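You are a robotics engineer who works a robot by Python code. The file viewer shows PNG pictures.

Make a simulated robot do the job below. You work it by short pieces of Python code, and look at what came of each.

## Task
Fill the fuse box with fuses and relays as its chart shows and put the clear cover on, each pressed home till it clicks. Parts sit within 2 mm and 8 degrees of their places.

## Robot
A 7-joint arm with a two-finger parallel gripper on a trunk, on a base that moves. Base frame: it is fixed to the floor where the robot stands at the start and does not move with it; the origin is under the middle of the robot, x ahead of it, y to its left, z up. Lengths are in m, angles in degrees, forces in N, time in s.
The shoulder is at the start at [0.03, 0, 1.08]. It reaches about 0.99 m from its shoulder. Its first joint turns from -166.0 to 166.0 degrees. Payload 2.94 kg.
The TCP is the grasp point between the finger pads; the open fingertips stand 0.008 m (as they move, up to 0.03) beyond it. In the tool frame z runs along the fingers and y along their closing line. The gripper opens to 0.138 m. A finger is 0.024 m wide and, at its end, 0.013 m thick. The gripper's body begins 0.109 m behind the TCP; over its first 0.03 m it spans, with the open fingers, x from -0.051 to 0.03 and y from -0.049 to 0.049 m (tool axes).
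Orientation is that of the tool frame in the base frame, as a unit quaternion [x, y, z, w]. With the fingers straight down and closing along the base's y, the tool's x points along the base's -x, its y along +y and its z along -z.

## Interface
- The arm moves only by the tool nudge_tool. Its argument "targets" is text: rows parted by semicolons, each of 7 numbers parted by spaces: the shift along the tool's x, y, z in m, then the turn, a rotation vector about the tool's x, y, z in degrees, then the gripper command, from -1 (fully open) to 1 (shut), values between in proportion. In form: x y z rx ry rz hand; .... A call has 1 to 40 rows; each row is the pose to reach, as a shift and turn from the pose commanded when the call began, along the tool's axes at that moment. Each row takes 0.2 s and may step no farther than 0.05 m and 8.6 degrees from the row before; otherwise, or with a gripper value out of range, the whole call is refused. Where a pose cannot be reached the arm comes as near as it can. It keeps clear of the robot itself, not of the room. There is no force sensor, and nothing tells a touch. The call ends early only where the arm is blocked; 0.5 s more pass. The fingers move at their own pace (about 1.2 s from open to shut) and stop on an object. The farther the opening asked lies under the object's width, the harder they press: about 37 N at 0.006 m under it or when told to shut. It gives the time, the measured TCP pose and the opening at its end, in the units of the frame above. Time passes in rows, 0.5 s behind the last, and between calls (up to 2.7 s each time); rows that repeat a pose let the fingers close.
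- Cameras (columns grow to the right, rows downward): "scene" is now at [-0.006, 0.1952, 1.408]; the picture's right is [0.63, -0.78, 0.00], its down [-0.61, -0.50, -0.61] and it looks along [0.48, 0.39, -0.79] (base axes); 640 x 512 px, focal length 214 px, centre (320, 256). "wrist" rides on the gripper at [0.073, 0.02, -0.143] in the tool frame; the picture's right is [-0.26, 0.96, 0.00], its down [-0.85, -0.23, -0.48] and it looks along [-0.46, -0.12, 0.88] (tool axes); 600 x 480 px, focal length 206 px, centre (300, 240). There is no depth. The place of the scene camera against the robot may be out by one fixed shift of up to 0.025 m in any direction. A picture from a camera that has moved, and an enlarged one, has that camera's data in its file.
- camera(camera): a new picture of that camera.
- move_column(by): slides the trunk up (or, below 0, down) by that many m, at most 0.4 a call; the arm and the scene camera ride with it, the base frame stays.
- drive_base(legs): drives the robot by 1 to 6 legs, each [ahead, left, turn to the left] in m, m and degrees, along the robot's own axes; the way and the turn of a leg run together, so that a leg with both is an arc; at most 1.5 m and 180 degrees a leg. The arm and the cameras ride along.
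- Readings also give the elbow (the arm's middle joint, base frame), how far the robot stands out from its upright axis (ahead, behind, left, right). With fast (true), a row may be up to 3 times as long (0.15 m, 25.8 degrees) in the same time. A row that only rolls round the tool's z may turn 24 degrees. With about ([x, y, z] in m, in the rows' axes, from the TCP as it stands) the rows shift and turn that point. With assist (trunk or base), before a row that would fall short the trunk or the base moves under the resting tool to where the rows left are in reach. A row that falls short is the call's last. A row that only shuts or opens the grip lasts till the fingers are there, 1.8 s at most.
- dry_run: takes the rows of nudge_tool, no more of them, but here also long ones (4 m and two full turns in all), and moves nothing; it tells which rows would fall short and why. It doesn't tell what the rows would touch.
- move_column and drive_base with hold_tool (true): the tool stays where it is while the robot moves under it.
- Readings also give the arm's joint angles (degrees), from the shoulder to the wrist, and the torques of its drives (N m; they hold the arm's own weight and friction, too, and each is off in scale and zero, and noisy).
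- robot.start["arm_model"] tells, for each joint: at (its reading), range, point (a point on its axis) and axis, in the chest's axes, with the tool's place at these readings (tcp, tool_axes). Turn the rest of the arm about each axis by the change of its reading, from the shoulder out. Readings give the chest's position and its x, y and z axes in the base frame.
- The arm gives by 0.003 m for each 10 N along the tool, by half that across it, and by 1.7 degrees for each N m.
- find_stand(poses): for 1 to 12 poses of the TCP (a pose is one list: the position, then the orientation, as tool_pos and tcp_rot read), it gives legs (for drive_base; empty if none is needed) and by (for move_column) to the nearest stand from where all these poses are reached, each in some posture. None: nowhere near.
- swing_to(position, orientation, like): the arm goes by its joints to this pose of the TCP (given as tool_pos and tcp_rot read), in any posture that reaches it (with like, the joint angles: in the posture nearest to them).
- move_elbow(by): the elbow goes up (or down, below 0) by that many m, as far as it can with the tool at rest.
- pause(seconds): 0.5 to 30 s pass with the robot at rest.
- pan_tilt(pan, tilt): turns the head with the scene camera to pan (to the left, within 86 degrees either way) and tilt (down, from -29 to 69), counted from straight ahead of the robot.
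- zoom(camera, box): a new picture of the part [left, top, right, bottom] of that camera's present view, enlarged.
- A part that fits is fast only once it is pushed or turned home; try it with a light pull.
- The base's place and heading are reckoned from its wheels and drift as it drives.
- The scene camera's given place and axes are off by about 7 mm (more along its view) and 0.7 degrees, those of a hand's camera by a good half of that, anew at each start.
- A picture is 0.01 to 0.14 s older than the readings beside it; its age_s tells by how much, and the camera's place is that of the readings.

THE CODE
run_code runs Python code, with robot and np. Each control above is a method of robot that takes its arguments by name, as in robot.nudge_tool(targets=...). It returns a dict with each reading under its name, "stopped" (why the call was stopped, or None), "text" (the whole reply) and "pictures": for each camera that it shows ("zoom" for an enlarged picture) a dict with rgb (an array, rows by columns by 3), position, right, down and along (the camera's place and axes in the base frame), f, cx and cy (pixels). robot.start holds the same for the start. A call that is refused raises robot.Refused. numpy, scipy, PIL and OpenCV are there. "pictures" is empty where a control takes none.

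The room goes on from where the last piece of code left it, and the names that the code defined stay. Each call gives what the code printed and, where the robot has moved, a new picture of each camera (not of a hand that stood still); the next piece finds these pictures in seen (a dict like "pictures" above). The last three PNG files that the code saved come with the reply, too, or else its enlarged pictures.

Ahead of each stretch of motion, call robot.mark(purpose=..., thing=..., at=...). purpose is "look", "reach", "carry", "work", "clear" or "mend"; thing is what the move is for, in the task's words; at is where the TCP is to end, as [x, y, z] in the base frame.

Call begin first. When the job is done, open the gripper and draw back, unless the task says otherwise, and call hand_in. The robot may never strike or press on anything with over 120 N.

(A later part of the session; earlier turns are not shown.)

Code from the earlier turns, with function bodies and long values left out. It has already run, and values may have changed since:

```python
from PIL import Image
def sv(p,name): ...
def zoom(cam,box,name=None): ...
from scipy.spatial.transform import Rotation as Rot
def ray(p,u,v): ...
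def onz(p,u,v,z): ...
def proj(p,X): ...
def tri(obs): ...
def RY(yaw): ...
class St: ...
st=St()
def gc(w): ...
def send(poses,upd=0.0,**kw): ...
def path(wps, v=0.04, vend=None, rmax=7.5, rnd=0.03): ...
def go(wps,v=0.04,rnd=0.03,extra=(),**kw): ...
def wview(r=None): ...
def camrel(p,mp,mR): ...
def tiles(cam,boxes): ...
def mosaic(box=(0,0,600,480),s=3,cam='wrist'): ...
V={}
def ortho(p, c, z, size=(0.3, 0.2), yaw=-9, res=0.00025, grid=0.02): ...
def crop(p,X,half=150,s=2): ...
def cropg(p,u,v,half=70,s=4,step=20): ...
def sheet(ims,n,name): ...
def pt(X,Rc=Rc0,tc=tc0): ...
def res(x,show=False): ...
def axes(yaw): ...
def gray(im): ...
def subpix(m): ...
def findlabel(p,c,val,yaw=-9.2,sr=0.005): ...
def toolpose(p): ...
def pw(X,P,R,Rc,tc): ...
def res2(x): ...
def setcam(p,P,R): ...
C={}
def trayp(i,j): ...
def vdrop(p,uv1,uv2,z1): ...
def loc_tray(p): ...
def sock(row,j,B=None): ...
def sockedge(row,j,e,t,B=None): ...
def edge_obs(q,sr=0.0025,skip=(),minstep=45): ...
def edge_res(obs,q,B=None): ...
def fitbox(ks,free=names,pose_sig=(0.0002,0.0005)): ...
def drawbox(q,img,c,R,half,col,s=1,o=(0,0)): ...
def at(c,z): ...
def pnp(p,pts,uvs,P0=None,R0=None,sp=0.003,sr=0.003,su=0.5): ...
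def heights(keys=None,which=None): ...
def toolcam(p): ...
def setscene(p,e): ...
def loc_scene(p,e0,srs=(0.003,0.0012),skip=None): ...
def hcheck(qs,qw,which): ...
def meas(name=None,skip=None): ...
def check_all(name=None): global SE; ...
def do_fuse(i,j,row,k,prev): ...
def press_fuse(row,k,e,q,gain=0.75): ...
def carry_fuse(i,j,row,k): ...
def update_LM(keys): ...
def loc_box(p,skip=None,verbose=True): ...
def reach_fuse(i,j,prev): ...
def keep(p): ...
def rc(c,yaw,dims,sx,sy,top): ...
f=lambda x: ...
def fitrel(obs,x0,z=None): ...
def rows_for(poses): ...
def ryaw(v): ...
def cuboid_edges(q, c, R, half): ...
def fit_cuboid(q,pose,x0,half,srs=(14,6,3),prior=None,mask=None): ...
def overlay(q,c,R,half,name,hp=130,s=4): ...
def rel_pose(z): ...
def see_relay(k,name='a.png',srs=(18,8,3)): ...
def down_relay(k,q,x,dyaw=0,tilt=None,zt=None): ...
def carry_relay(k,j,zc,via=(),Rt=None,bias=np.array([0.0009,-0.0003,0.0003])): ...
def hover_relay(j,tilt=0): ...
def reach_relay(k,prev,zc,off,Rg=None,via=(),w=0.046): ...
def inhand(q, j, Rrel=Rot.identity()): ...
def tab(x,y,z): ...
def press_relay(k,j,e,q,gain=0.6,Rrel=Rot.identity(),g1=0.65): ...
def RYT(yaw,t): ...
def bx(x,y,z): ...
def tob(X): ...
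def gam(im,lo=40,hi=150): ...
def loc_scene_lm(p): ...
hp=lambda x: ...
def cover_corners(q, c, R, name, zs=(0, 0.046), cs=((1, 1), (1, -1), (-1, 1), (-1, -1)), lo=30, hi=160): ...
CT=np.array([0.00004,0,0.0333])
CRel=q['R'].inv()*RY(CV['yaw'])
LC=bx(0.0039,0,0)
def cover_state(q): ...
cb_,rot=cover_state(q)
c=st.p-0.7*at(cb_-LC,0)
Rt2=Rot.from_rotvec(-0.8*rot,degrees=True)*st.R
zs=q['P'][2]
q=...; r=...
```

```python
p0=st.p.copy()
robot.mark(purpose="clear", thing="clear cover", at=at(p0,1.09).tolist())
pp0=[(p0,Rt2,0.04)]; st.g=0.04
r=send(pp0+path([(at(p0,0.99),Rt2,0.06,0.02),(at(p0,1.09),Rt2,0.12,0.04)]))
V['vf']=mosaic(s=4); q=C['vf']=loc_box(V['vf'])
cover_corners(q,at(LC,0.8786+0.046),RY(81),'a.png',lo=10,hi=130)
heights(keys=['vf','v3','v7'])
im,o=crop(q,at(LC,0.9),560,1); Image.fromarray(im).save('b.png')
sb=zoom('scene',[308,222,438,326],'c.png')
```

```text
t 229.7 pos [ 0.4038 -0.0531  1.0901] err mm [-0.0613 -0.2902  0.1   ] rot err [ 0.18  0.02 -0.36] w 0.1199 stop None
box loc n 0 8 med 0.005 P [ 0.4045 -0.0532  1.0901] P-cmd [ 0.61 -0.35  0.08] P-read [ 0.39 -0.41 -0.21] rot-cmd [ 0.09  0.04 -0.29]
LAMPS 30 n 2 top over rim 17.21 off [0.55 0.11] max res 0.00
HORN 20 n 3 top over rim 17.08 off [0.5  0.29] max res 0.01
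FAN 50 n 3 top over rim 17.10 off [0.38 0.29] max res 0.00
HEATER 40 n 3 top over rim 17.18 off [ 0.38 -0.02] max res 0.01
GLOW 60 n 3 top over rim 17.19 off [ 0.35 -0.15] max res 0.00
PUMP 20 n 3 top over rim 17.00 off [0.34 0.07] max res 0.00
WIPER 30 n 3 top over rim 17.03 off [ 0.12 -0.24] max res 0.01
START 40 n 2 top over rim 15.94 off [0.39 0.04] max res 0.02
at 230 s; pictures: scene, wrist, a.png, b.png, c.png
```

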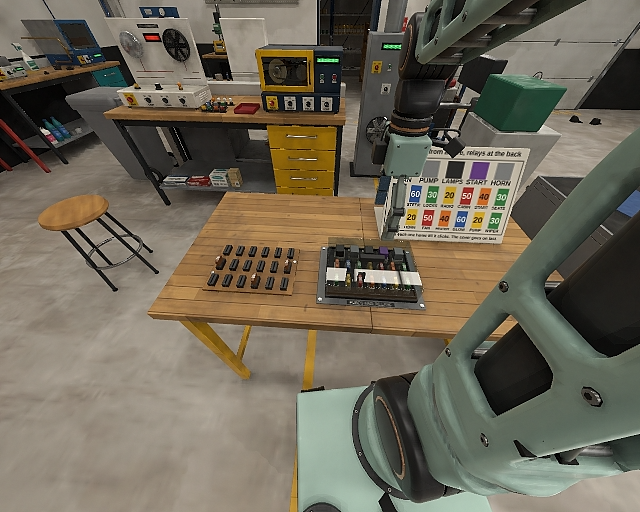

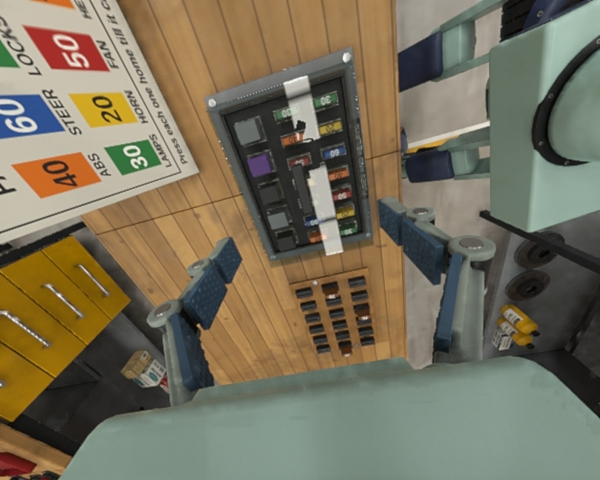

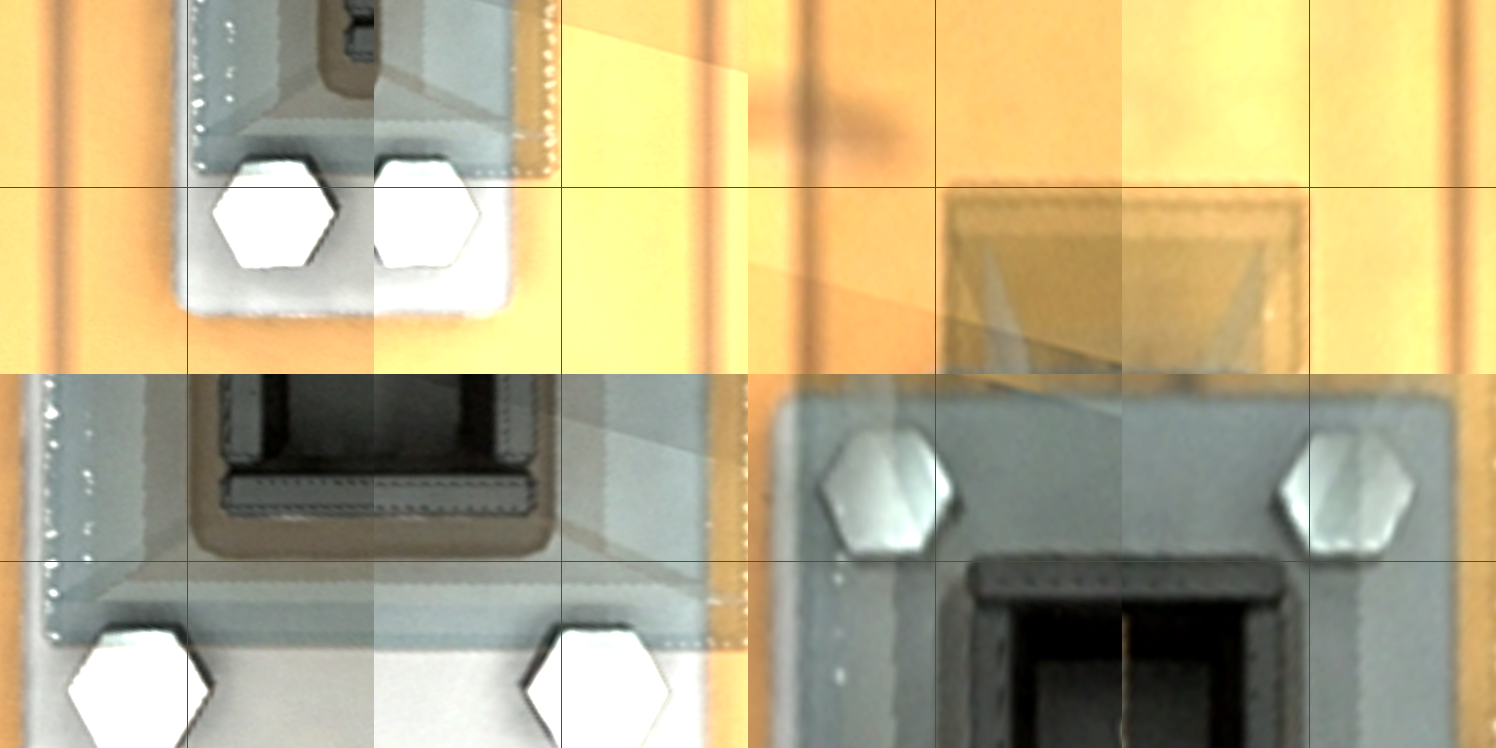

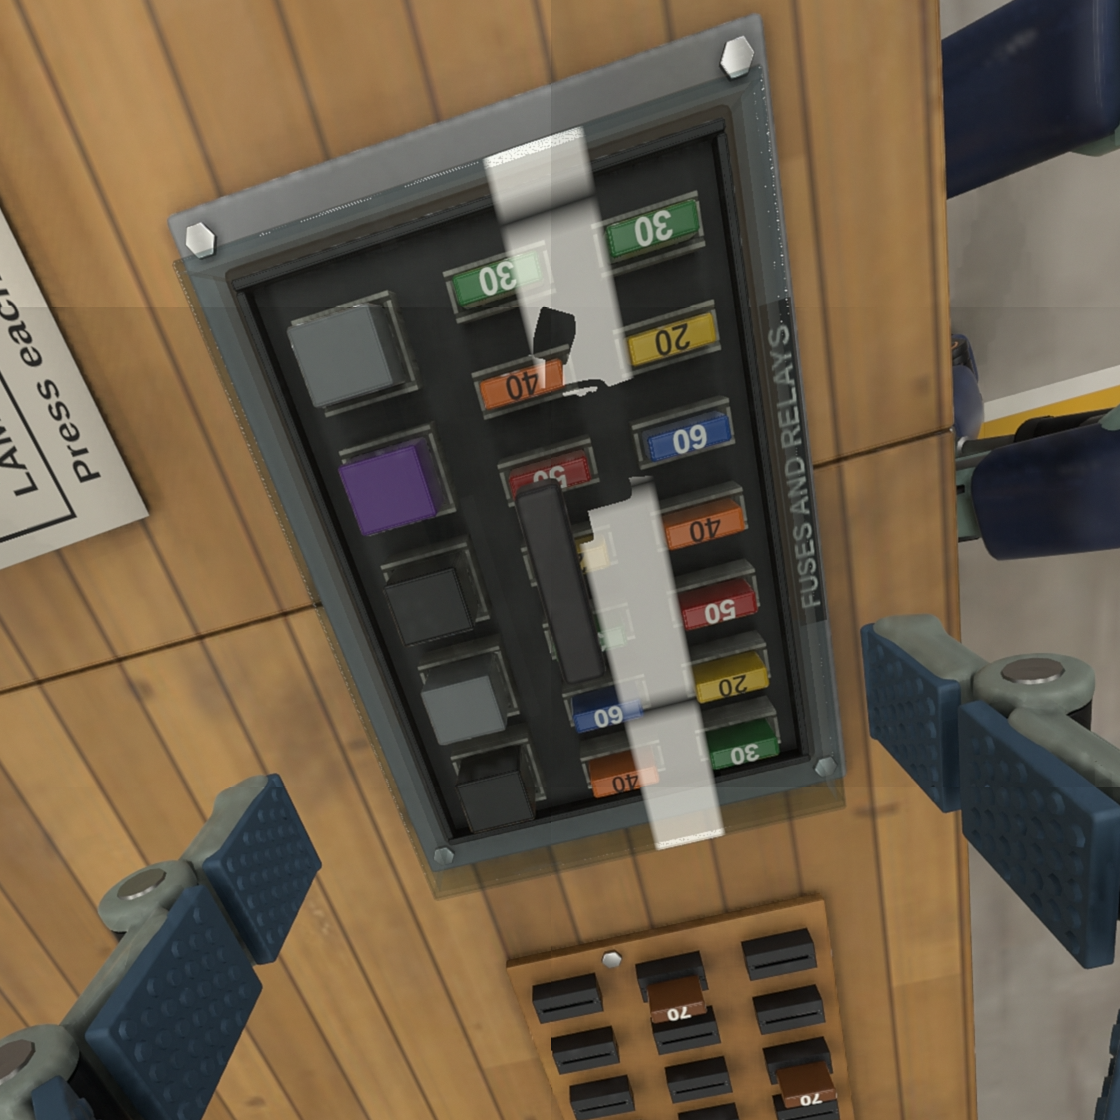

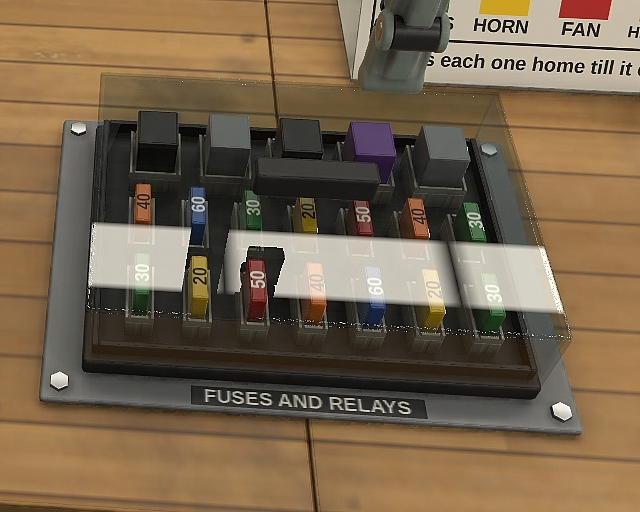

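Request:
hand_in()

```text
Handed in.
```

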